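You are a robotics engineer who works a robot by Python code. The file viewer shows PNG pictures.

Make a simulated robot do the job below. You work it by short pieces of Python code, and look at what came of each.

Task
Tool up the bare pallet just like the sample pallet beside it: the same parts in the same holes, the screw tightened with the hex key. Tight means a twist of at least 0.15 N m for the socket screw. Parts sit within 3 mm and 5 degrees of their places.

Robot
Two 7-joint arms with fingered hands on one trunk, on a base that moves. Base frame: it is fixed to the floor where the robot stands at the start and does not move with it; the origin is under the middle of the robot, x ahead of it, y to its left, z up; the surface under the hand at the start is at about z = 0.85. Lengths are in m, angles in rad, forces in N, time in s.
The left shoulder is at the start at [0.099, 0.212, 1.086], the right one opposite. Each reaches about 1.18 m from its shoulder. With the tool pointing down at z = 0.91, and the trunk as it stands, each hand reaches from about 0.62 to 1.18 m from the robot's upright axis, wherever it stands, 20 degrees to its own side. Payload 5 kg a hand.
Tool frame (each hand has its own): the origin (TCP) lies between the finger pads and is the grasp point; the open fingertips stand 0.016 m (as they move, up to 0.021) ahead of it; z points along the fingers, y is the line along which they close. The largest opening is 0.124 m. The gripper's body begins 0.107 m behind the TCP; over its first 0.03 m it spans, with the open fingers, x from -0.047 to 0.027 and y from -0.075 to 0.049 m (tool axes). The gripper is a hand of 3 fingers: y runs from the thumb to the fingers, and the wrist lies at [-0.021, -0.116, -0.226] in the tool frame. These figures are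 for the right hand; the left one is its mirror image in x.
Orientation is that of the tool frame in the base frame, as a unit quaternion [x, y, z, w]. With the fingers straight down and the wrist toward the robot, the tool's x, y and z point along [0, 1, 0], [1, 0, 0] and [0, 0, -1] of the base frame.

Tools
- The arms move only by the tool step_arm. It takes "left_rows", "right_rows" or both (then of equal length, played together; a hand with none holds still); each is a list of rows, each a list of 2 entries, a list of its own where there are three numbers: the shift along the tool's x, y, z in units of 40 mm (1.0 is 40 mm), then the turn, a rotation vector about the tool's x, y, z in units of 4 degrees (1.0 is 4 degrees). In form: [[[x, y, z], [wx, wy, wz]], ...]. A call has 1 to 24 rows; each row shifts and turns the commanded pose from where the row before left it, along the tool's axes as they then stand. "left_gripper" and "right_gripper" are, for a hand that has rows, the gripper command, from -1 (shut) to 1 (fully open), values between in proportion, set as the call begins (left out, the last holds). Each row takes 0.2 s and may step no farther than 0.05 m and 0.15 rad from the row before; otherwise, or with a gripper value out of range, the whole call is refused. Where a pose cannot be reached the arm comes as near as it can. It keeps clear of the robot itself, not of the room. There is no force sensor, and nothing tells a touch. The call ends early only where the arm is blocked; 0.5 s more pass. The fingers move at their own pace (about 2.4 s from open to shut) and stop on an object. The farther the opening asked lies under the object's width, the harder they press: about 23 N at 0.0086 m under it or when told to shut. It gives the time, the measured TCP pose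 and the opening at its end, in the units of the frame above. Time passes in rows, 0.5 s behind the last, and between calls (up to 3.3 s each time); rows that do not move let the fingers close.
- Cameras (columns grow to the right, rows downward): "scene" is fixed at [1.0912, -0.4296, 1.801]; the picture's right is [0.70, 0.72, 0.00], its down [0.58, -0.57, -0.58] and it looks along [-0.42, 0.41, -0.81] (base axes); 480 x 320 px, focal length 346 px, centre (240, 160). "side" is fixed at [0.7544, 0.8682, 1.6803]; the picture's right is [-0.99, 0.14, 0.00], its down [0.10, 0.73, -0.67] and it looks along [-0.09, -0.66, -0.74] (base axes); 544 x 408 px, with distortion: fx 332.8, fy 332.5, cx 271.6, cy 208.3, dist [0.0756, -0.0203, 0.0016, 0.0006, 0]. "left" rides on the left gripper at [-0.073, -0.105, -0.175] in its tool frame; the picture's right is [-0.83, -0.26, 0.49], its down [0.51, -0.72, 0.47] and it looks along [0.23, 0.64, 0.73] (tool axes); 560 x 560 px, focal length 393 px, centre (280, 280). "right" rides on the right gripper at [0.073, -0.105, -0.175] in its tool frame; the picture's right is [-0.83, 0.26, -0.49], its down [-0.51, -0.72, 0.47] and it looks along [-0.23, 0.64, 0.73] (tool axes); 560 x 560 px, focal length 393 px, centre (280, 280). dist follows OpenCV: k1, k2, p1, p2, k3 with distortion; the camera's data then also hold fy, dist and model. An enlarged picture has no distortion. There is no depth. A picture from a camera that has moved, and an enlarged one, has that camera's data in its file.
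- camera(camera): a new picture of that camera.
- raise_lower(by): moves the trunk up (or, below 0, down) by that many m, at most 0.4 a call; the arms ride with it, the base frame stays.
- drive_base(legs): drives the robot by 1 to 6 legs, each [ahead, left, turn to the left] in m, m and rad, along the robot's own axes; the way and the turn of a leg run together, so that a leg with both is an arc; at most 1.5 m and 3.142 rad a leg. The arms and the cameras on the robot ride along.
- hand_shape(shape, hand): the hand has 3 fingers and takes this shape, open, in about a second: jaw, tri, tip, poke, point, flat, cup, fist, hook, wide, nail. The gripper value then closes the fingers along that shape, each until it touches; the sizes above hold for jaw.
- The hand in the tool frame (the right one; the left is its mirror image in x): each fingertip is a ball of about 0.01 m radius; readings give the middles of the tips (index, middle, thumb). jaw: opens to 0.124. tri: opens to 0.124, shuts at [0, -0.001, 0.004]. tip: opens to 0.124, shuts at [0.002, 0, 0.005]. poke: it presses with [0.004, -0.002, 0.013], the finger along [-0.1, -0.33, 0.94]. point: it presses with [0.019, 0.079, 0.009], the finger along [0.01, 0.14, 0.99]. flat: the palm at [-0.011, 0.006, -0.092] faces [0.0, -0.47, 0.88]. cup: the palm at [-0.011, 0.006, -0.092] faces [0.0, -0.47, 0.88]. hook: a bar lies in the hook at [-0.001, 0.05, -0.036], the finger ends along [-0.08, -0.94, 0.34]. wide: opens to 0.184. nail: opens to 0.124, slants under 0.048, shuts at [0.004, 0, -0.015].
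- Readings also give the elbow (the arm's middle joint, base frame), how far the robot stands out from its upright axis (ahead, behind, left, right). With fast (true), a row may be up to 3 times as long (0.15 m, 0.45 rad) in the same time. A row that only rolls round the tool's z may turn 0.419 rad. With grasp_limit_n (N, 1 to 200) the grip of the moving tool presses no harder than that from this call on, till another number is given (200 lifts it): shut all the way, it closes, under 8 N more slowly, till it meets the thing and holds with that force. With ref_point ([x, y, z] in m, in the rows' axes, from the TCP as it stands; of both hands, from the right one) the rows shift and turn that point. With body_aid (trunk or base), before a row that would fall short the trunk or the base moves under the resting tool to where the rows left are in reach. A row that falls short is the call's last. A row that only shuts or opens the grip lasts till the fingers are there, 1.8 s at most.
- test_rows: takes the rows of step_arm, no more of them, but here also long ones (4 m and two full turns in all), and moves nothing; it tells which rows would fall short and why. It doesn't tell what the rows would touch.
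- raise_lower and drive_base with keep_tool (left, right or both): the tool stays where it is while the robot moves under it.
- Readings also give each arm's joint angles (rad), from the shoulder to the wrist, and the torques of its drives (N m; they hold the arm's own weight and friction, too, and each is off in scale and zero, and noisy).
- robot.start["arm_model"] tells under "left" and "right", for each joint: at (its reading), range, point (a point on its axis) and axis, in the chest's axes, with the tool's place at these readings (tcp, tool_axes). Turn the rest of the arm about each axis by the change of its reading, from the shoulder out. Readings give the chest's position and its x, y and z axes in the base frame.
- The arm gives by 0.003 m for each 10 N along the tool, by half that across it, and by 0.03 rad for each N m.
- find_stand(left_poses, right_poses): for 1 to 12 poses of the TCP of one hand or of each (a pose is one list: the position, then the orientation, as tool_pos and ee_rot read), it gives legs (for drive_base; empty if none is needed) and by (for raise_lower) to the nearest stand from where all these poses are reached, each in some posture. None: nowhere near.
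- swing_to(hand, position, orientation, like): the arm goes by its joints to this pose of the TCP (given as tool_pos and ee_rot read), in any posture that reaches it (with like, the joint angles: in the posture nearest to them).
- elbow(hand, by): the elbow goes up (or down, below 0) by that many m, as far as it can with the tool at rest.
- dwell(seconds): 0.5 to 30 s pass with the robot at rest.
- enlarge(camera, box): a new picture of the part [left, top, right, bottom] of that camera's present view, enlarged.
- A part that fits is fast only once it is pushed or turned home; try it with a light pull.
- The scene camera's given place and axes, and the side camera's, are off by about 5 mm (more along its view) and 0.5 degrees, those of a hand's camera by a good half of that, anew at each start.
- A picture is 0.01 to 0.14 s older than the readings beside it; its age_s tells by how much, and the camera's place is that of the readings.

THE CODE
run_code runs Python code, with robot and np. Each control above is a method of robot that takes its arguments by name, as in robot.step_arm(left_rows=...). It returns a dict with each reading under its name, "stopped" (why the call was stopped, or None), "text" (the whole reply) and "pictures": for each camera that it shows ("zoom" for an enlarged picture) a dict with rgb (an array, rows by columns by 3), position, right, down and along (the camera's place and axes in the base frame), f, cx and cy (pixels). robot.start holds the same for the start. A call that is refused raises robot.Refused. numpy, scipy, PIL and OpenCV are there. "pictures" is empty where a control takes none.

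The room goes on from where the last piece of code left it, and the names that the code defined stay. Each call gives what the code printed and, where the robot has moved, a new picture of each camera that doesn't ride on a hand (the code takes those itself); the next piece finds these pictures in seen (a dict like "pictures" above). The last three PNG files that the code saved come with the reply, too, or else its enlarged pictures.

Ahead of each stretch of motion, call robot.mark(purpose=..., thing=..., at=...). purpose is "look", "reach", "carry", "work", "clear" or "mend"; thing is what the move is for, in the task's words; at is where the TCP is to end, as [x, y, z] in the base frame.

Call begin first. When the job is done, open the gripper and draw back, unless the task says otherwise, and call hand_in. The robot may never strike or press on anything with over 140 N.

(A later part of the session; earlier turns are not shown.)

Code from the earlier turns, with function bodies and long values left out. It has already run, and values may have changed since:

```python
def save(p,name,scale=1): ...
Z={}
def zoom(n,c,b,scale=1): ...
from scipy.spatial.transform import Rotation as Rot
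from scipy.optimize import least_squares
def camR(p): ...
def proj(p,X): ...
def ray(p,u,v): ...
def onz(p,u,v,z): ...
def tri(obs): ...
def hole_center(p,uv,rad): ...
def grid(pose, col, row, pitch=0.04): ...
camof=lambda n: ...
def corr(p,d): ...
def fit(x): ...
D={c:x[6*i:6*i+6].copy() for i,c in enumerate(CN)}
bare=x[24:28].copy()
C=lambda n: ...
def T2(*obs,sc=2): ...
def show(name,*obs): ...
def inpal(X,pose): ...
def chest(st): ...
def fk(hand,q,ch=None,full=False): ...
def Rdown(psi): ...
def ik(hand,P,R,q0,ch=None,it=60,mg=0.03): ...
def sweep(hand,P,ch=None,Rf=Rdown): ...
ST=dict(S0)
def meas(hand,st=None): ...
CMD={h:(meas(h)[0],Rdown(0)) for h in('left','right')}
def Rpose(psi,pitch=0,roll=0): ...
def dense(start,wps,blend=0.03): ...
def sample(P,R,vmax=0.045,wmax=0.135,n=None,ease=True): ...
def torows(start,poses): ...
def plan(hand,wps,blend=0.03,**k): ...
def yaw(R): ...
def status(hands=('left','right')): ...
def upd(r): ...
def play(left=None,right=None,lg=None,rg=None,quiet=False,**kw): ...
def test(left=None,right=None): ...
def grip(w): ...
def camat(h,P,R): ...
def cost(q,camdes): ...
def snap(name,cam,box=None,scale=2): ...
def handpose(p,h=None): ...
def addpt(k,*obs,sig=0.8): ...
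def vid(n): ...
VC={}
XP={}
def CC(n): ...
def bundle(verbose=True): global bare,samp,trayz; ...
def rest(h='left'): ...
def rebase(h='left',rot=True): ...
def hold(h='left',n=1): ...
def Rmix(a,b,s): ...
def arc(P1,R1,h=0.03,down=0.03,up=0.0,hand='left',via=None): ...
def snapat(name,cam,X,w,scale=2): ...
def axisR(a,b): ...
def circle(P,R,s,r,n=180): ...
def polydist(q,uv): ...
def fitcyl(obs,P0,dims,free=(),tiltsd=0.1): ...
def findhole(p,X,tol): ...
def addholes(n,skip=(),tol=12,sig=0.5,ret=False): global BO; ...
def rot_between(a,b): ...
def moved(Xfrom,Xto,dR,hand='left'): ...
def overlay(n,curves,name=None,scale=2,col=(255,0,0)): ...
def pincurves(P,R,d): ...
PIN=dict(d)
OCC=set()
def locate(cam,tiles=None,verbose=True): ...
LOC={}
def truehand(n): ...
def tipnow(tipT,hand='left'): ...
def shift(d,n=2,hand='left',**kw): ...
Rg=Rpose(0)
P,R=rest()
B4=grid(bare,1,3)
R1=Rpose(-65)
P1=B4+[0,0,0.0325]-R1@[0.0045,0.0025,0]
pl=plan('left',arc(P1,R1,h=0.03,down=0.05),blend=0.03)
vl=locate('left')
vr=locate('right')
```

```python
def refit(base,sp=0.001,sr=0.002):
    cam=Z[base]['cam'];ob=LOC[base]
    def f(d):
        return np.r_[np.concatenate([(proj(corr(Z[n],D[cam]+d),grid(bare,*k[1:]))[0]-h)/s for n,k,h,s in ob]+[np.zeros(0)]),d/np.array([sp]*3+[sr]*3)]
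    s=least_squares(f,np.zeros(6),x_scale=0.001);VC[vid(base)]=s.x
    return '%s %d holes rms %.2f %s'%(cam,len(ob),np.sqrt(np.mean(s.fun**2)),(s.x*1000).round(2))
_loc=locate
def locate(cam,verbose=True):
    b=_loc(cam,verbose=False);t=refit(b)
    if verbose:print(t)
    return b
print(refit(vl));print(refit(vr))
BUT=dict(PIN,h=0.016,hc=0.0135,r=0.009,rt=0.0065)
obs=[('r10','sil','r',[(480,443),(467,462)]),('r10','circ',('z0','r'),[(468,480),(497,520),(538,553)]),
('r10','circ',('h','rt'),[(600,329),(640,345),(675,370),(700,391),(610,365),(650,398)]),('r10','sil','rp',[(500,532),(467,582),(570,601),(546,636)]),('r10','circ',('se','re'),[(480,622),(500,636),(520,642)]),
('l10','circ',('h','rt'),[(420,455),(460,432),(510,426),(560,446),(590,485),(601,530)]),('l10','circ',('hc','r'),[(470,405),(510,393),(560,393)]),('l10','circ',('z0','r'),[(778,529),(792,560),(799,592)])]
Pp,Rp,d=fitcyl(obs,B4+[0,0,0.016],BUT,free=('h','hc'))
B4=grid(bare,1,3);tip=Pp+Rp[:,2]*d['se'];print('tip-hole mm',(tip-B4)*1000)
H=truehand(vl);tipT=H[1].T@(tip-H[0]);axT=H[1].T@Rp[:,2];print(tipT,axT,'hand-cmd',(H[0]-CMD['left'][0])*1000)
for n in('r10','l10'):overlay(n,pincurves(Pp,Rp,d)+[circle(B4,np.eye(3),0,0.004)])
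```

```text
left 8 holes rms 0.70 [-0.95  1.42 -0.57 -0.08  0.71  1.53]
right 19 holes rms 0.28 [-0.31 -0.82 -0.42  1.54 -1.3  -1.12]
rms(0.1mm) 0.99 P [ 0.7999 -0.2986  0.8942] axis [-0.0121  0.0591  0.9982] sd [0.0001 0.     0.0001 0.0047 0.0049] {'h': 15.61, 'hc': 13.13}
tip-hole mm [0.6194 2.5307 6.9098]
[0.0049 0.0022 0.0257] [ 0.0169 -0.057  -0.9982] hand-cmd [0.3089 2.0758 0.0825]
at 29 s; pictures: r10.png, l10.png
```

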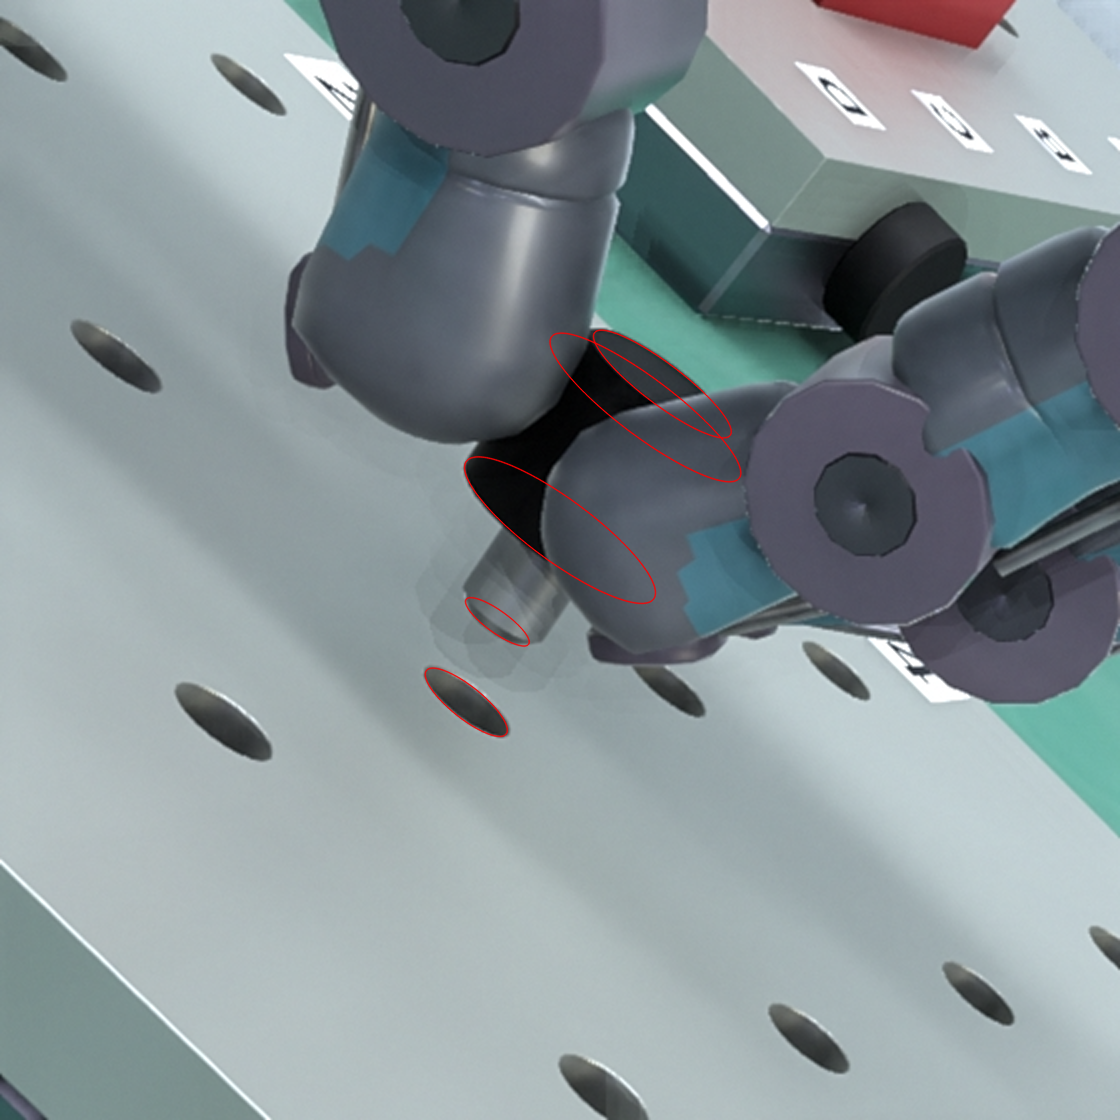

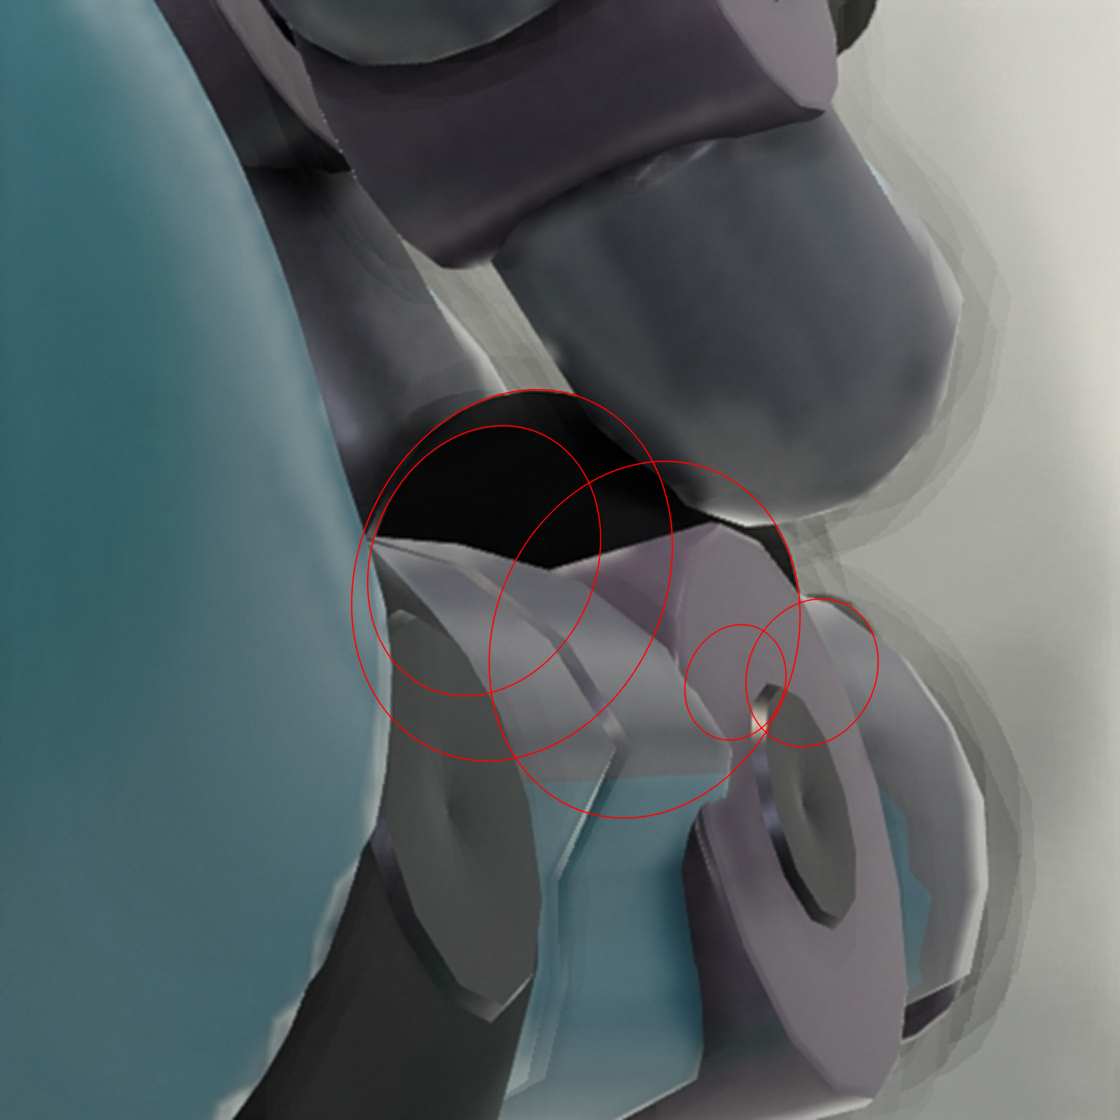

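```python
def servo(tipT,target,dR=None,hand='left',H=None,tol=0.0006,h=0.0012,maxit=3,n0=3):
    if H is None:H=truehand(locate(hand,False))
    t=H[0]+H[1]@tipT
    W=moved(t,target+[0,0,h],np.eye(3) if dR is None else dR,hand)
    play(**{hand:plan(hand,[W],n=n0)},quiet=True)
    for i in range(maxit+1):
        t,P,R=tipnow(tipT,hand);e=target+[0,0,h]-t;print('tip-target',((t-target)*1000).round(2))
        if np.linalg.norm(e[:2])<tol or i==maxit:break
        shift(e*[0.9,0.9,0.7],hand=hand)
    return t,P,R
t,P,R=servo(tipT,B4,rot_between(Rp[:,2],np.array([0,0,1.])),H=H)
if np.linalg.norm((t-B4)[:2])<0.0007:
    P0,R0=CMD['left'];e=(B4-t)*[0.6,0.6,0];dz=t[2]-B4[2]
    play(left=plan('left',[(P0+e+[0,0,-dz-0.001],R0),(P0+e+[0,0,-dz-0.0103],R0)],blend=0,n=5))
    t,P,R=tipnow(tipT);print('tip-hole',(t-B4)*1000,'hand-cmd',(P-CMD['left'][0])*1000)
locate('right');snapat('r11','right',B4+[0,0,0.015],94);overlay('r11',pincurves(B4,np.eye(3),d))
```

```text
tip-target [ 0.33 -0.15  1.07]
left [ 0.7937 -0.3035  0.8949] psi -65.0 err mm [-0.   1.8  2.3] deg [ 0.02 -0.17 -0.05] grip 0.0065
   tips [[-8.9, 8.2, 3.9], [16.5, 14.6, 4.2], [0.4, -14.9, 3.5]] q [1.969, -0.023, -1.126, 1.253, 1.162, -1.319, 0.017]
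tip-hole [-0.2586 -0.8509 -8.6083] hand-cmd [0.2258 1.1049 1.7614]
right 16 holes rms 0.32 [-0.21 -0.67 -0.67  1.45 -1.16 -0.94]
at 32 s; pictures: scene, side, r11.png
```

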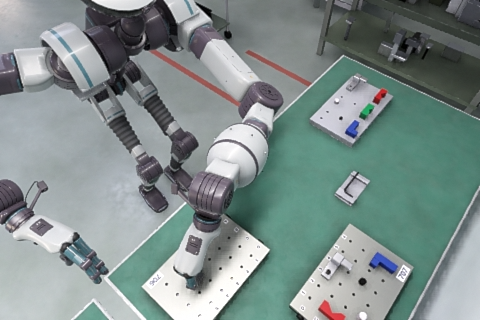

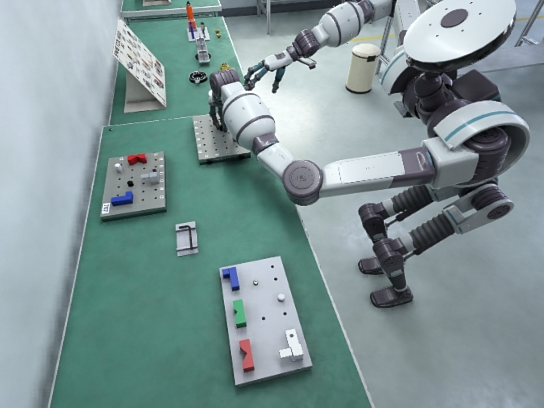

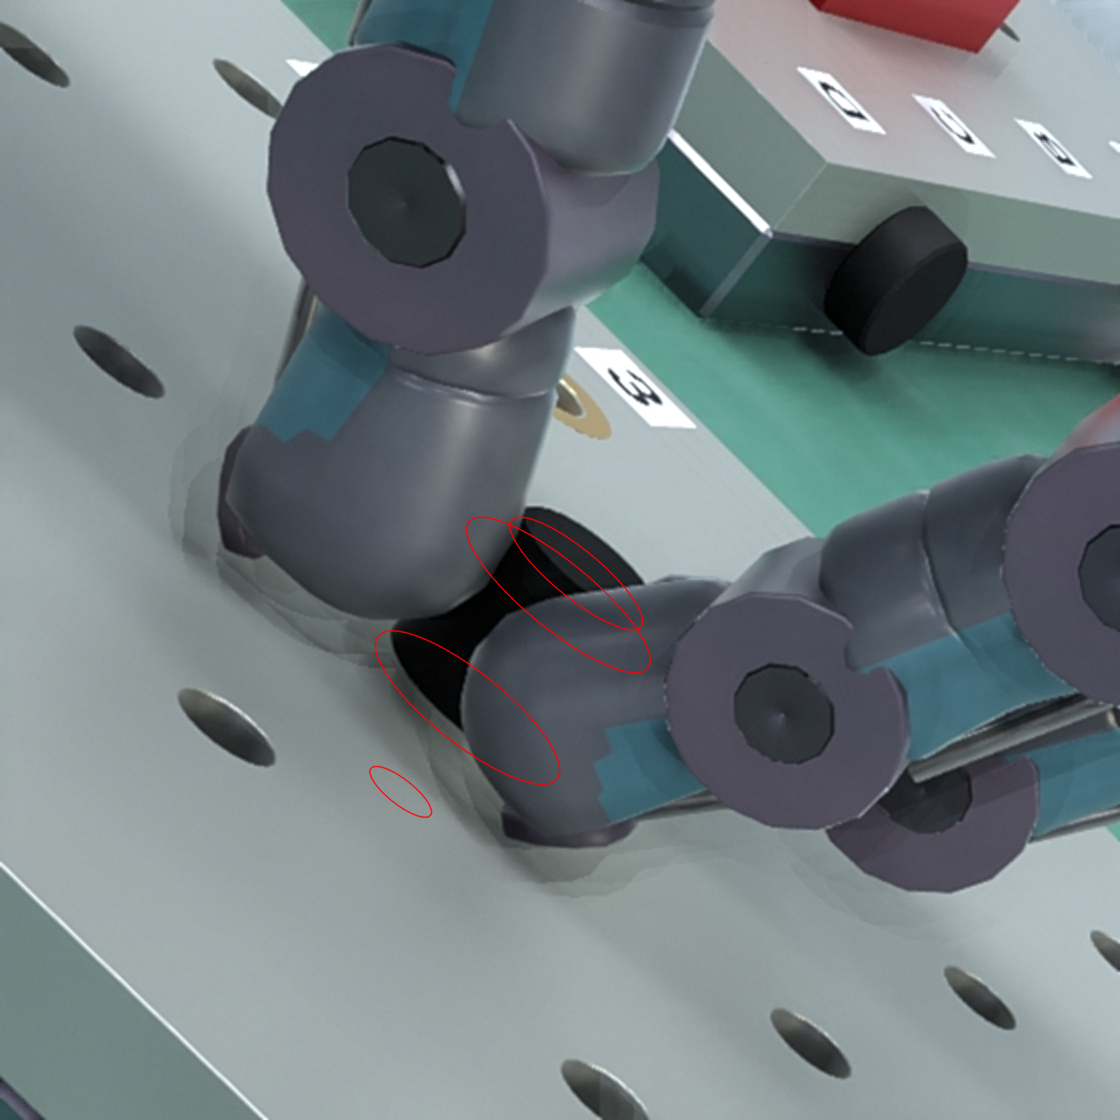

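```python
shift([0.0002,0.0008,-0.0015],n=2);status(['left'])
t,P,R=tipnow(tipT);print('tip-hole',(t-B4)*1000,'hand-cmd',(P-CMD['left'][0])*1000)
locate('right');snapat('r11','right',B4+[0,0,0.015],94);overlay('r11',pincurves(B4,np.eye(3),d))
```

```text
left [ 0.7937 -0.3032  0.8949] psi -65.0 err mm [-0.2  1.3  3.8] deg [-0.1  -0.2  -0.05] grip 0.0051
   tips [[-8.4, 8.0, 3.7], [14.9, 14.7, 5.6], [0.4, -14.9, 3.5]] q [1.967, -0.021, -1.126, 1.255, 1.162, -1.318, 0.017]
tip-hole [-0.3343 -0.673  -8.6037] hand-cmd [-0.0548  0.5248  3.2677]
right 16 holes rms 0.31 [-0.28 -0.67 -0.57  1.35 -1.16 -1.04]
at 32 s; pictures: scene, side, r11.png
```

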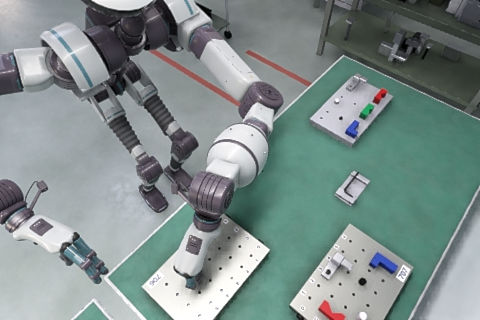

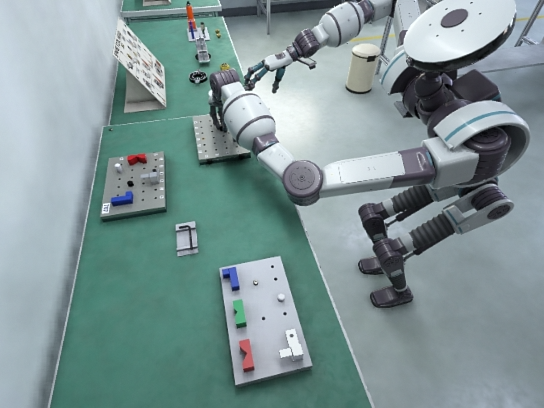

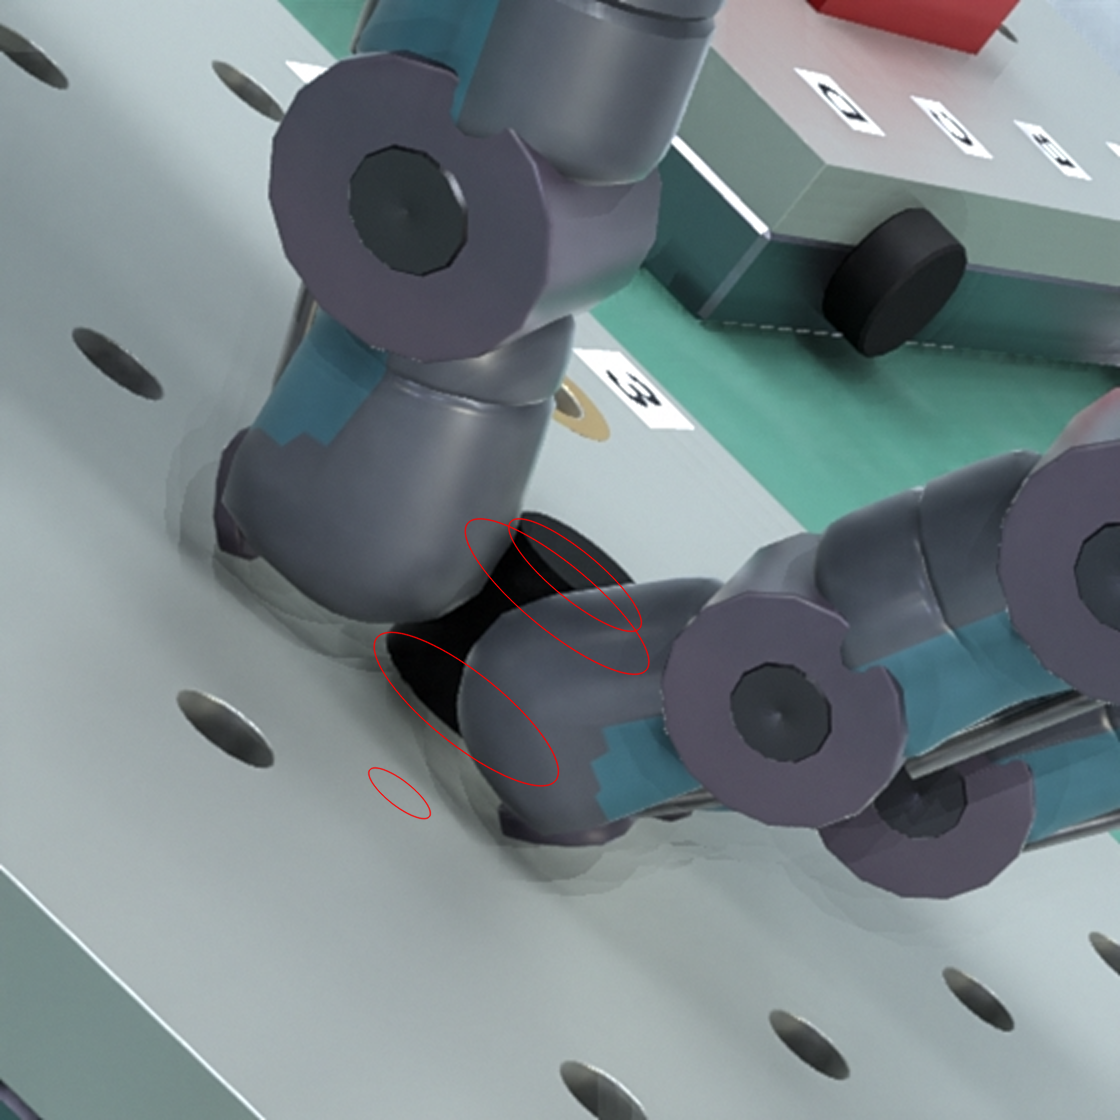

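```python
OCC.add((1,3));BUT=dict(d)
C=CC
red=np.array([T2(*o)[0] for o in[(('d_t2',288,288),('s_t1',600,345)),(('d_t2',148,321),('s_t1',677,381)),(('d_t2',209,686),('s_t1',773,268)),(('d_t2',355,651),('s_t1',699,233))]])
redc=red.mean(0);reda=np.degrees(np.arctan2(*(red[3]+red[2]-red[0]-red[1])[1::-1]));print(redc,reda)
robot.mark(purpose='clear',thing='black button',at=(CMD['left'][0]+[0,0,0.06]).tolist())
play(left=plan('left',[(CMD['left'][0]+[0,0,0.004],CMD['left'][1])],n=2),lg=grip(0.046),quiet=True)
Rg=Rpose(reda-90);Pg=np.array([*redc[:2],0.935])-Rg@[0.0037,0.0005,0]
pl=plan('left',arc(Pg,Rg,h=0.02,down=0.025,up=0.07),blend=0.03);print(len(pl))
robot.mark(purpose='reach',thing='red V block',at=(Pg-[0,0,0.04]).tolist())
play(left=pl)
locate('right');snapat('r12','right',B4+[0,0,0.015],94);overlay('r12',pincurves(B4,np.eye(3),BUT))
snapat('l12','left',redc,260)
def frame(a): return Rot.from_euler('z',a,degrees=True).as_matrix()
def prism(poly,z0,z1):
    poly=np.array(poly,float)/1000;n=len(poly);lo=np.c_[poly,np.full(n,z0/1000)];hi=np.c_[poly,np.full(n,z1/1000)]
    return [np.r_[lo,lo[:1]],np.r_[hi,hi[:1]]]+[np.array([lo[i],hi[i]]) for i in range(n)]
def placed(curves,P,R): return [P+c@R.T for c in curves]
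# red frame: x along the length, V opens toward -y
RED=prism([(-30,12),(30,12),(30,-12),(18,-12),(0,4.6),(-18,-12),(-30,-12)],0,26)
overlay('l12',placed(RED,redc-[0,0,0.026],frame(reda)))
```

```text
[0.7759 0.5952 0.8988] 95.38013234260364
24
left [0.7734 0.5934 0.9349] psi 5.4 err mm [-2.4  1.9 -0.1] deg [-0.17  0.15  0.05] grip 0.046
   tips [[-8.3, 32.3, 5.5], [16.4, 33.2, 4.6], [-0.1, -33.2, 4.1]] q [1.712, 1.328, -0.82, 1.625, 1.26, -1.241, 0.342]
right 19 holes rms 0.25 [-0.21 -0.54 -0.44  1.61 -1.43 -0.88]
at 39 s; pictures: scene, side, r12.png, l12.png
```

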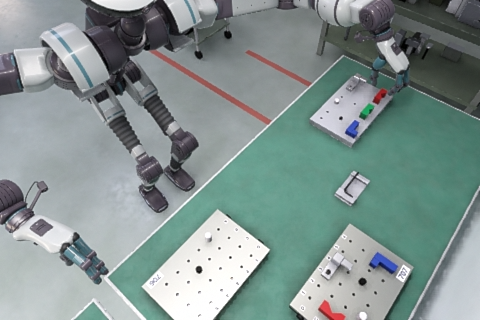

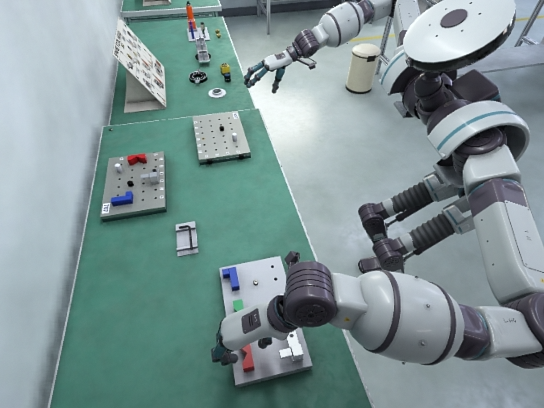

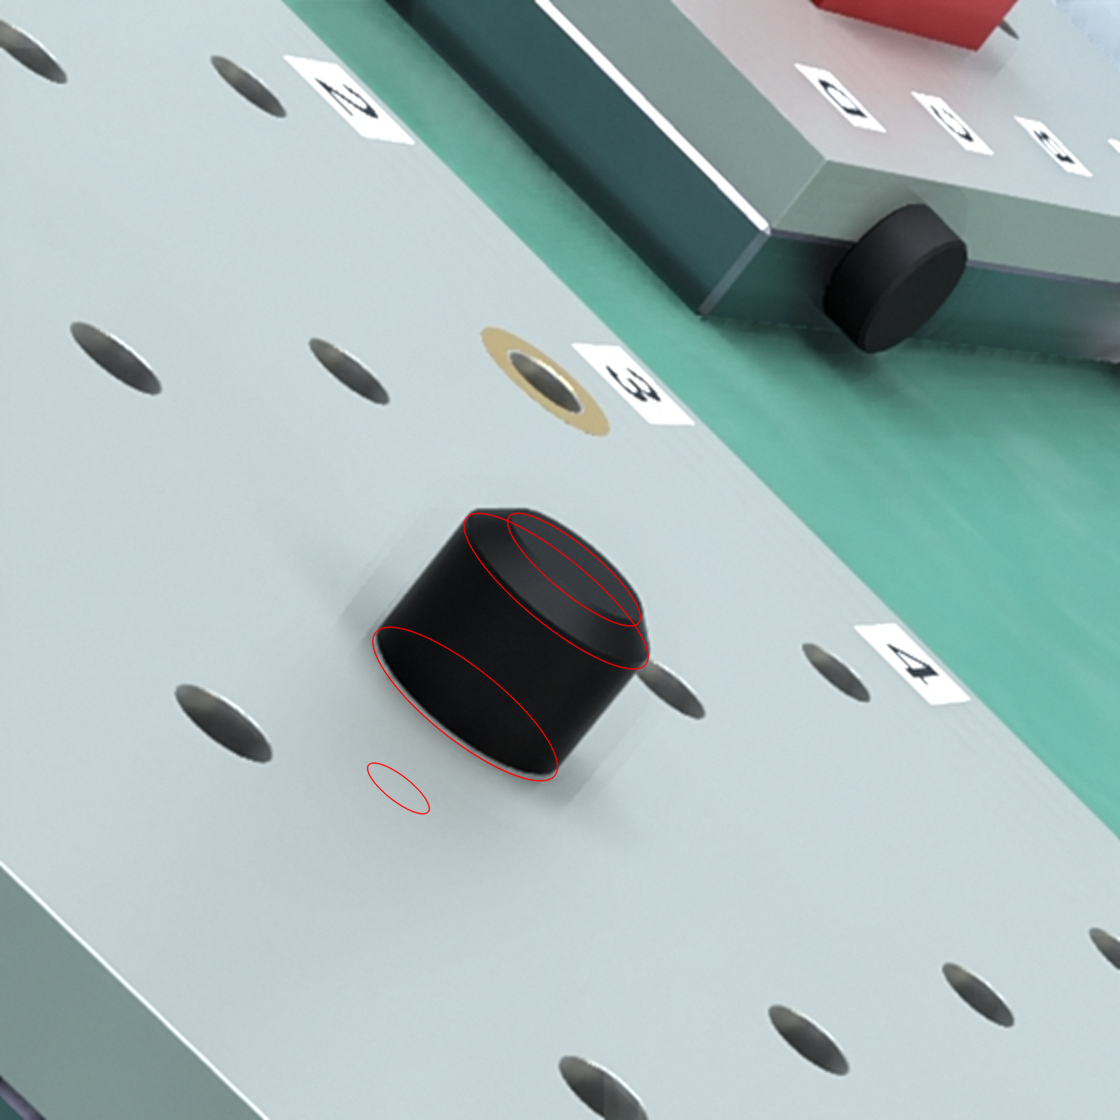

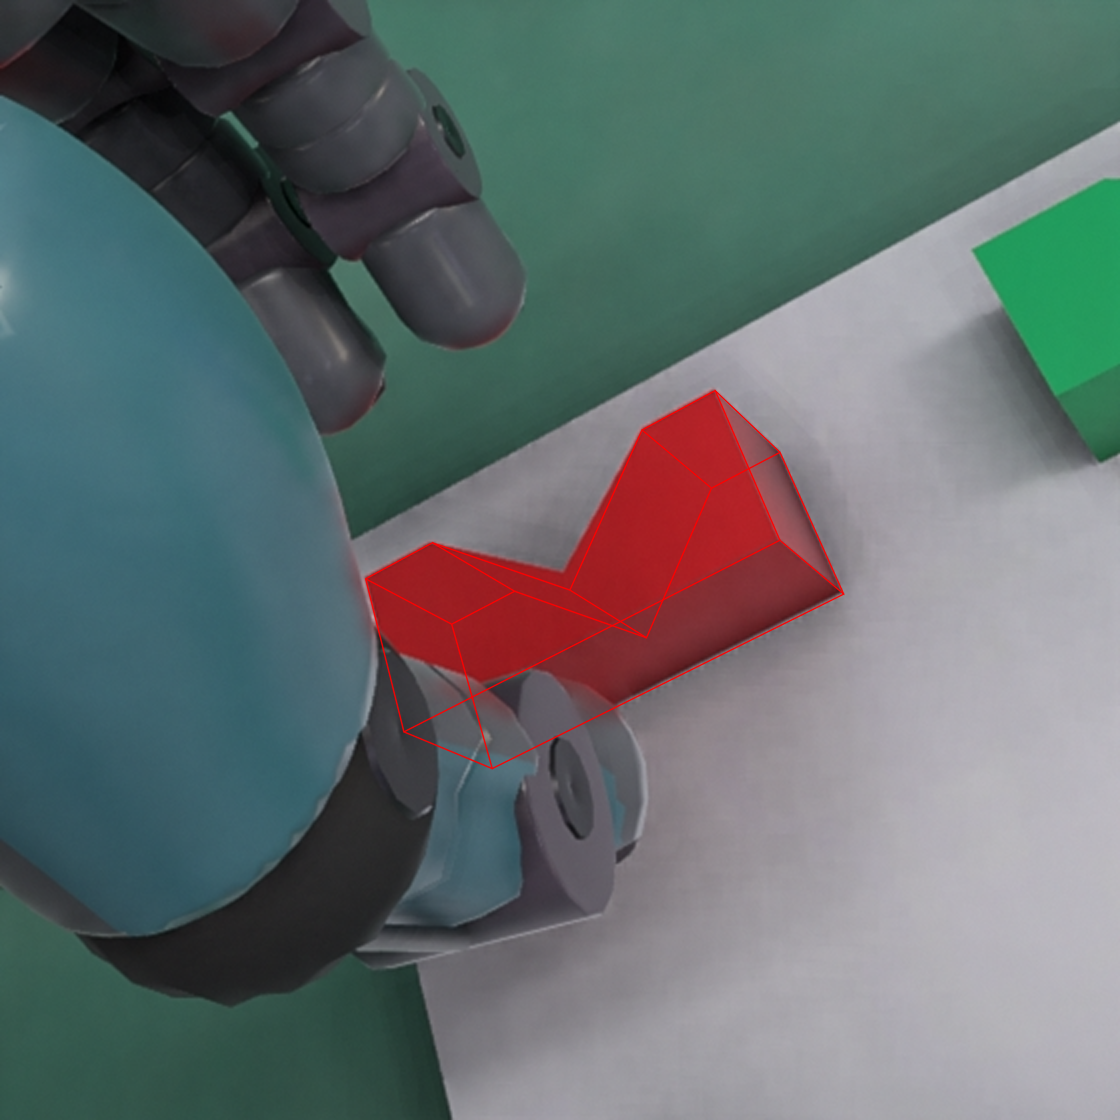

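```python
RED=prism([(-30,12),(30,12),(30,-12),(18,-12),(0,2.4),(-18,-12),(-30,-12)],0,26)
rebase('left',False)
Pg=np.array([*redc[:2],0.8945])-Rg@[0.0037,0.0005,0]
play(left=plan('left',[(Pg,Rg)],vmax=0.016))
play(left=hold(),lg=-1,grasp_limit_n=13)
P,R=rest();print(P,(P-CMD['left'][0])*1000)
snapat('l13','left',redc,220);overlay('l13',placed(RED,redc-[0,0,0.026],frame(reda)))
```

```text
rebase left [-3.34  3.44 -0.05] [-0.07  0.17  0.14]
left [0.7759 0.5888 0.8923] psi 5.4 err mm [ 0.1 -2.7 -2.2] deg [-0.09  0.24  0.05] grip 0.046
   tips [[-8.3, 32.3, 5.5], [16.4, 33.2, 4.6], [-0.1, -33.2, 4.1]] q [1.649, 1.326, -0.834, 1.632, 1.236, -1.171, 0.363]
left [0.776  0.5885 0.892 ] psi 5.4 err mm [ 0.2 -3.  -2.5] deg [-0.17  0.15  0.05] grip 0.0184
   tips [[-8.3, 18.7, 5.2], [16.3, 16.9, 4.5], [0.3, -19.3, 3.1]] q [1.649, 1.326, -0.834, 1.632, 1.236, -1.169, 0.365]
[0.7775 0.5891 0.8933] [ 1.7241 -2.3479 -1.1921]
at 42 s; pictures: scene, side, l13.png
```

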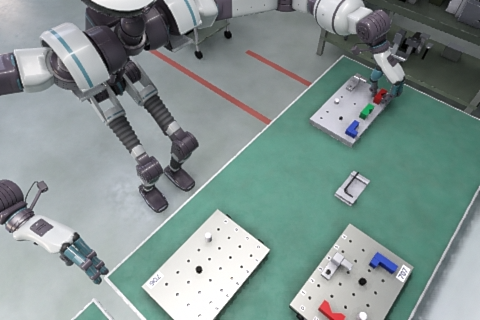

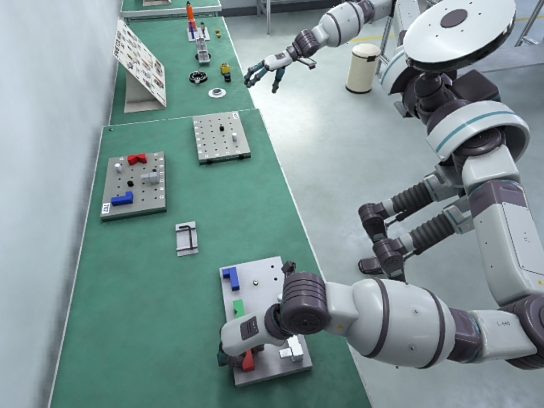

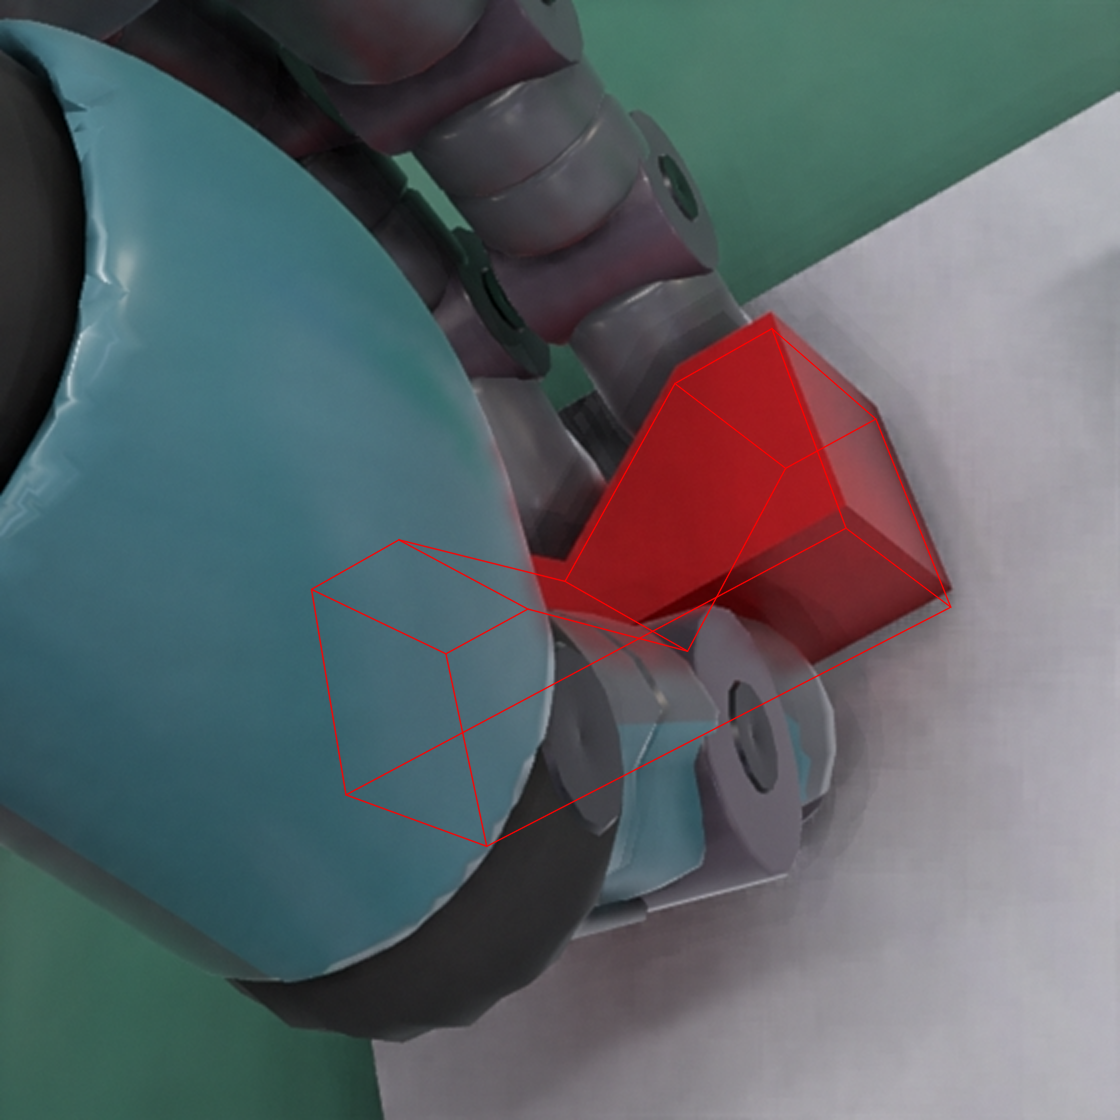

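```python
REDT=grid(bare,1.5,0);ap=np.degrees(bare[3])
robot.mark(purpose='carry',thing='red V block',at=(REDT+[0,0,0.02]).tolist())
play(left=plan('left',[(CMD['left'][0]+[0,0,0.05],Rg)],vmax=0.013))
snapat('l14','left',redc+[0,0,0.045],220)
print(ST['left_grip_width'])
if ST['left_grip_width']>0.012:
    R1=Rpose(ap-90);P1=REDT+[0,0,0.039]-R1@[0.0045,0.001,0]
    pl=plan('left',arc(P1,R1,h=0.03,down=0.04,up=0.02),blend=0.03);print(len(pl))
    play(left=pl)
    vl=locate('left');vr=locate('right')
    snapat('r15','right',REDT+[0,0,0.02],94);snapat('l15','left',REDT+[-0.012,0,0.03],180)
```

```text
left [0.7781 0.5889 0.9448] psi 5.4 err mm [ 2.3 -2.6  0.3] deg [-0.17  0.15  0.05] grip 0.0174
   tips [[-7.9, 19.5, 3.6], [15.8, 14.5, 5.5], [0.3, -19.3, 3.1]] q [1.716, 1.304, -0.792, 1.616, 1.246, -1.272, 0.34]
0.0174
21
left [ 0.8054 -0.1848  0.9162] psi -84.3 err mm [ 2.7 -5.1 -0.1] deg [-0.12  0.11  0.01] grip 0.0174
   tips [[-8.0, 19.4, 4.2], [15.8, 14.5, 5.5], [0.3, -19.3, 3.1]] q [1.957, 0.182, -1.052, 1.321, 1.48, -1.363, -0.44]
left 10 holes rms 0.32 [ 1.3  -0.29 -0.74  0.41  0.45  0.27]
right 19 holes rms 0.29 [-0.11 -0.47 -0.48  1.86 -1.55 -0.93]
at 48 s; pictures: scene, side, l14.png, r15.png, l15.png
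```

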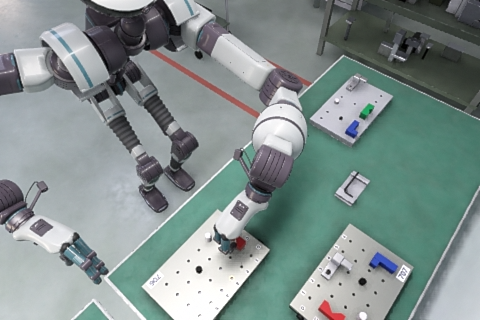

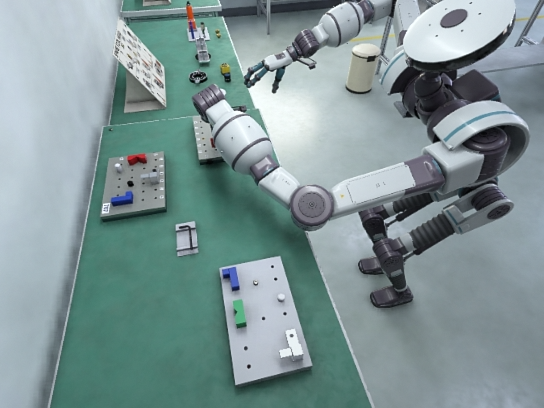

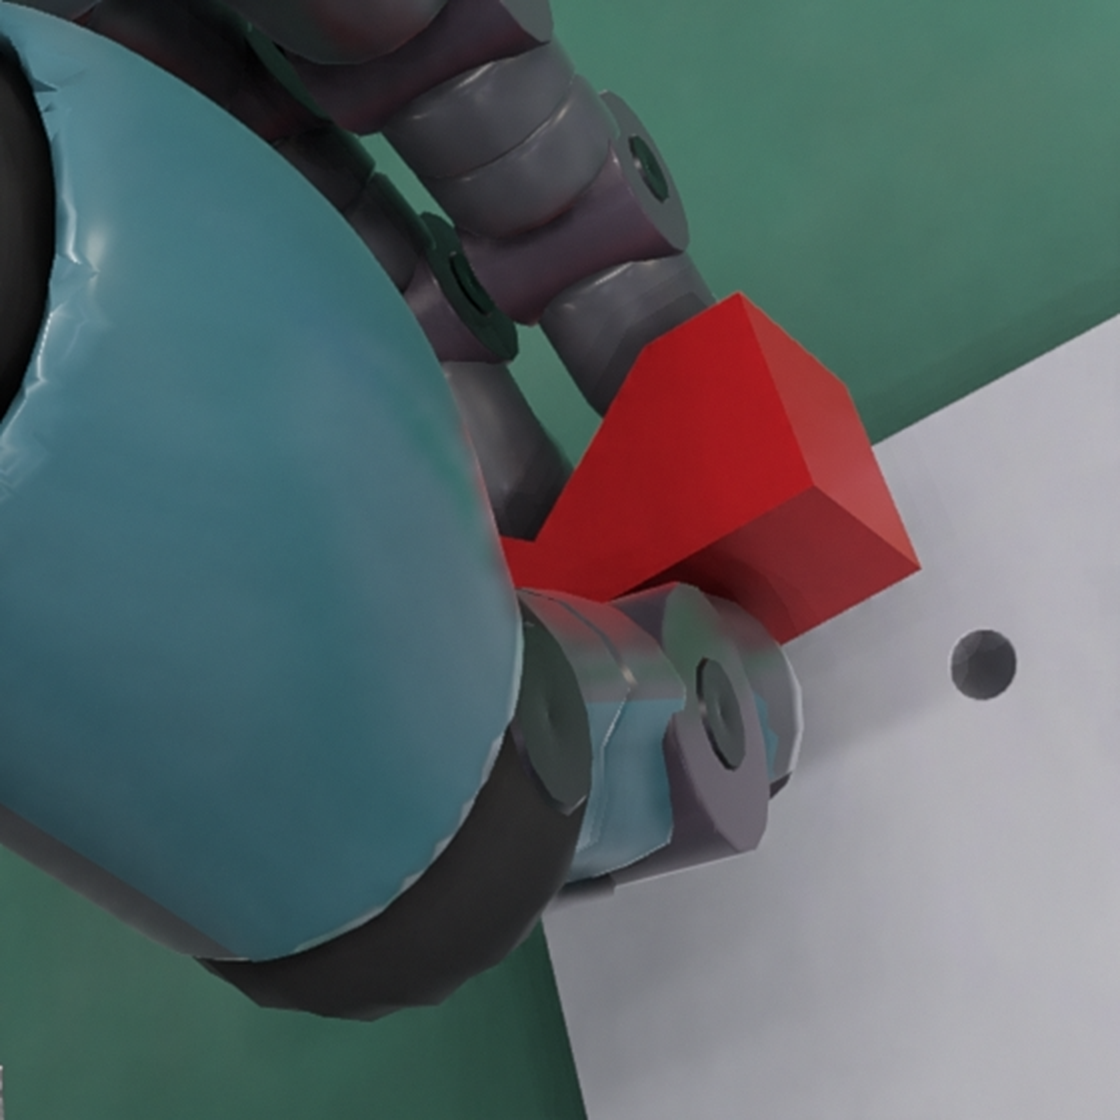

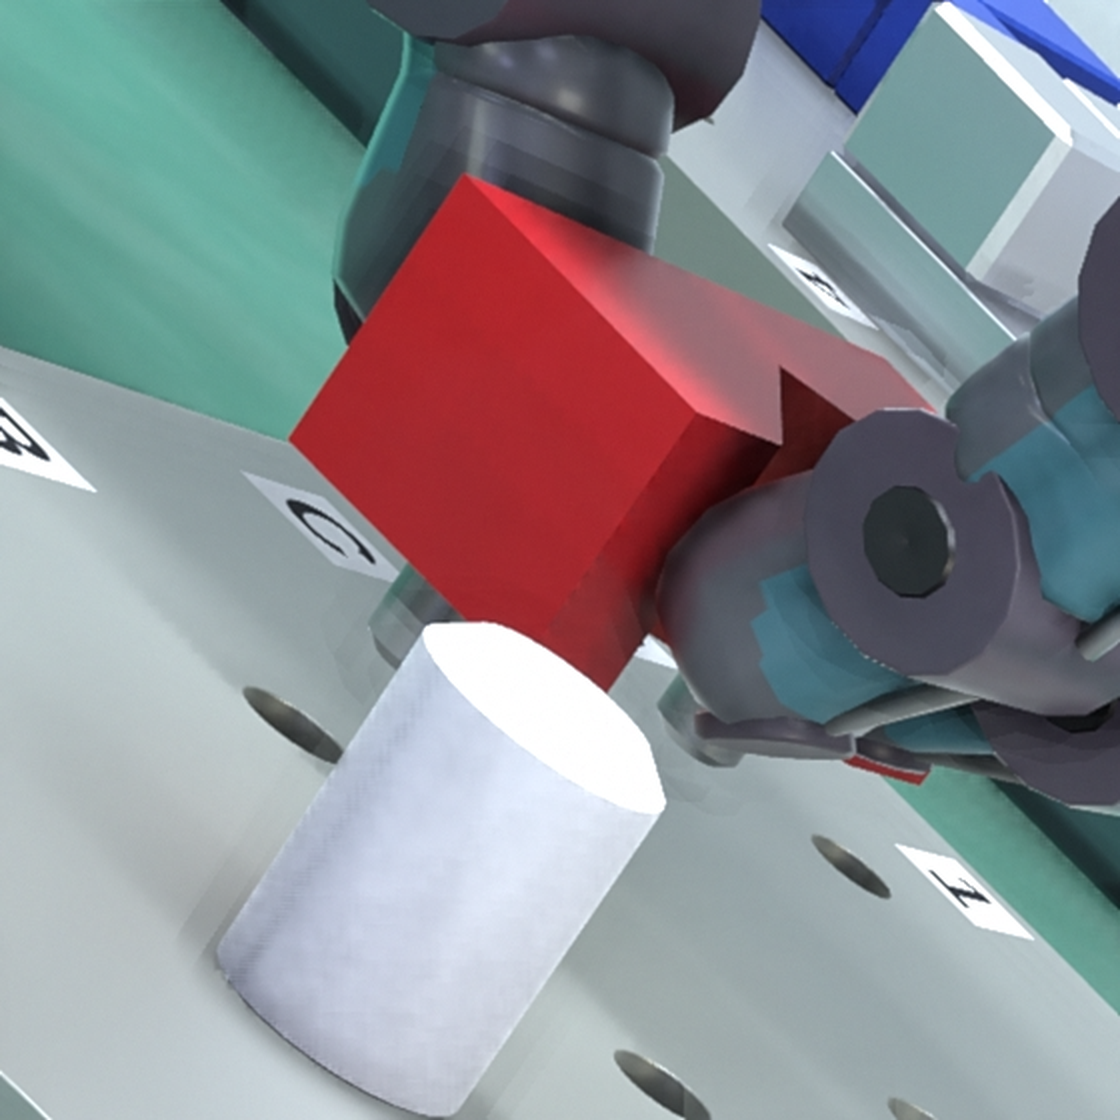

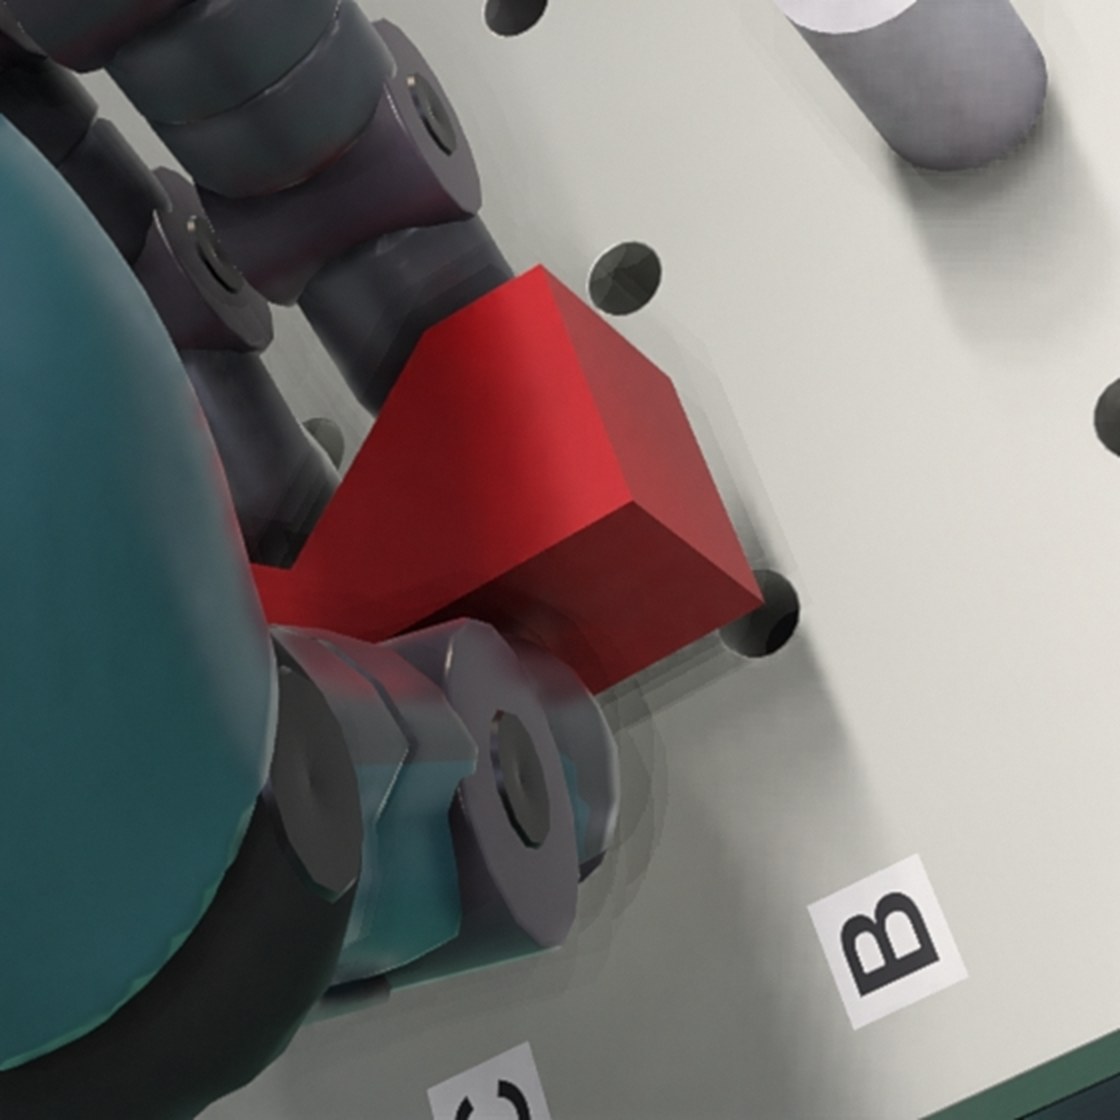

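```python
def fitbody(obs,P0,R0,lines=()):
    """obs: (pic,(x,y,z) mm,(u,v) at 2x[,sigma]); lines: (pic,A,B,[(u,v)..])"""
    cams={o[0]:CC(o[0]) for o in list(obs)+list(lines)}
    def un(x):return x[:3],Rot.from_rotvec(x[3:]).as_matrix()@R0
    def f(x):
        P,R=un(x);out=[(proj(cams[o[0]],P+R@np.array(o[1])/1000)[0]*2-o[2])/(o[3] if len(o)>3 else 1.5) for o in obs]
        for n,A,B,pts in lines:
            q=proj(cams[n],P+np.array([A,B])/1000@R.T)*2;t=(q[1]-q[0])/np.linalg.norm(q[1]-q[0])
            out.append(np.array([(t[0]*(v-q[0,1])-t[1]*(u-q[0,0]))/1.5 for u,v in pts]))
        return np.concatenate(out)
    s=least_squares(f,np.r_[P0,0,0,0],x_scale=[.001]*3+[.03]*3,loss='soft_l1');P,R=un(s.x)
    print('res',s.fun.round(1),'\nP-P0 mm',((P-P0)*1000).round(2),'rot deg',np.degrees(s.x[3:]).round(2),'sd',np.sqrt(np.diag(np.linalg.inv(s.jac.T@s.jac))));return P,R
obs=[('r15',(-30,12,26),(466,174)),('r15',(-30,-12,26),(697,413)),('r15',(-30,12,0),(290,440)),('r15',(-18,-12,26),(781,444)),('r15',(0,2.4,26),(780,367),4),('r15',(30,12,26),(878,355),4),('r15',(30,-12,0),(921,785)),
('l15',(-30,-12,26),(541,264)),('l15',(-30,12,26),(632,500)),('l15',(-30,12,0),(764,601)),('l15',(-30,-12,0),(671,378)),('l15',(-18,-12,26),(425,330)),('l15',(0,2.4,26),(293,569),4)]
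Rt=frame(ap);Pb,Rb=fitbody(obs,REDT,Rt)
def pegs(xs): return [circle(np.array([x/1000,0,0]),np.eye(3),s,r,40) for x in xs for s,r in((-0.009,0.00375),(-0.010,0.0029))]
for n in('r15','l15'):overlay(n,placed(RED+pegs([-20,20]),Pb,Rb),col=(255,255,0))
H=truehand(vl);print('hand-cmd',(H[0]-CMD['left'][0])*1000)
```

```text
res [-1.1 -0.3  0.3 -0.4 -1.4  0.1  2.1  1.3 -0.9 -1.6  2.   0.4  0.5  0.3 -0.2 -1.5  0.6 -0.9  0.6  1.1  0.   0.  -1.   1.  -0.4  1.2] 
P-P0 mm [ 4.56 -2.49 19.03] rot deg [0.8  0.43 1.06] sd [0.0001 0.0001 0.0001 0.0033 0.0024 0.0025]
hand-cmd [ 3.92   -3.9636 -0.3413]
at 48 s; pictures: r15.png, l15.png
```

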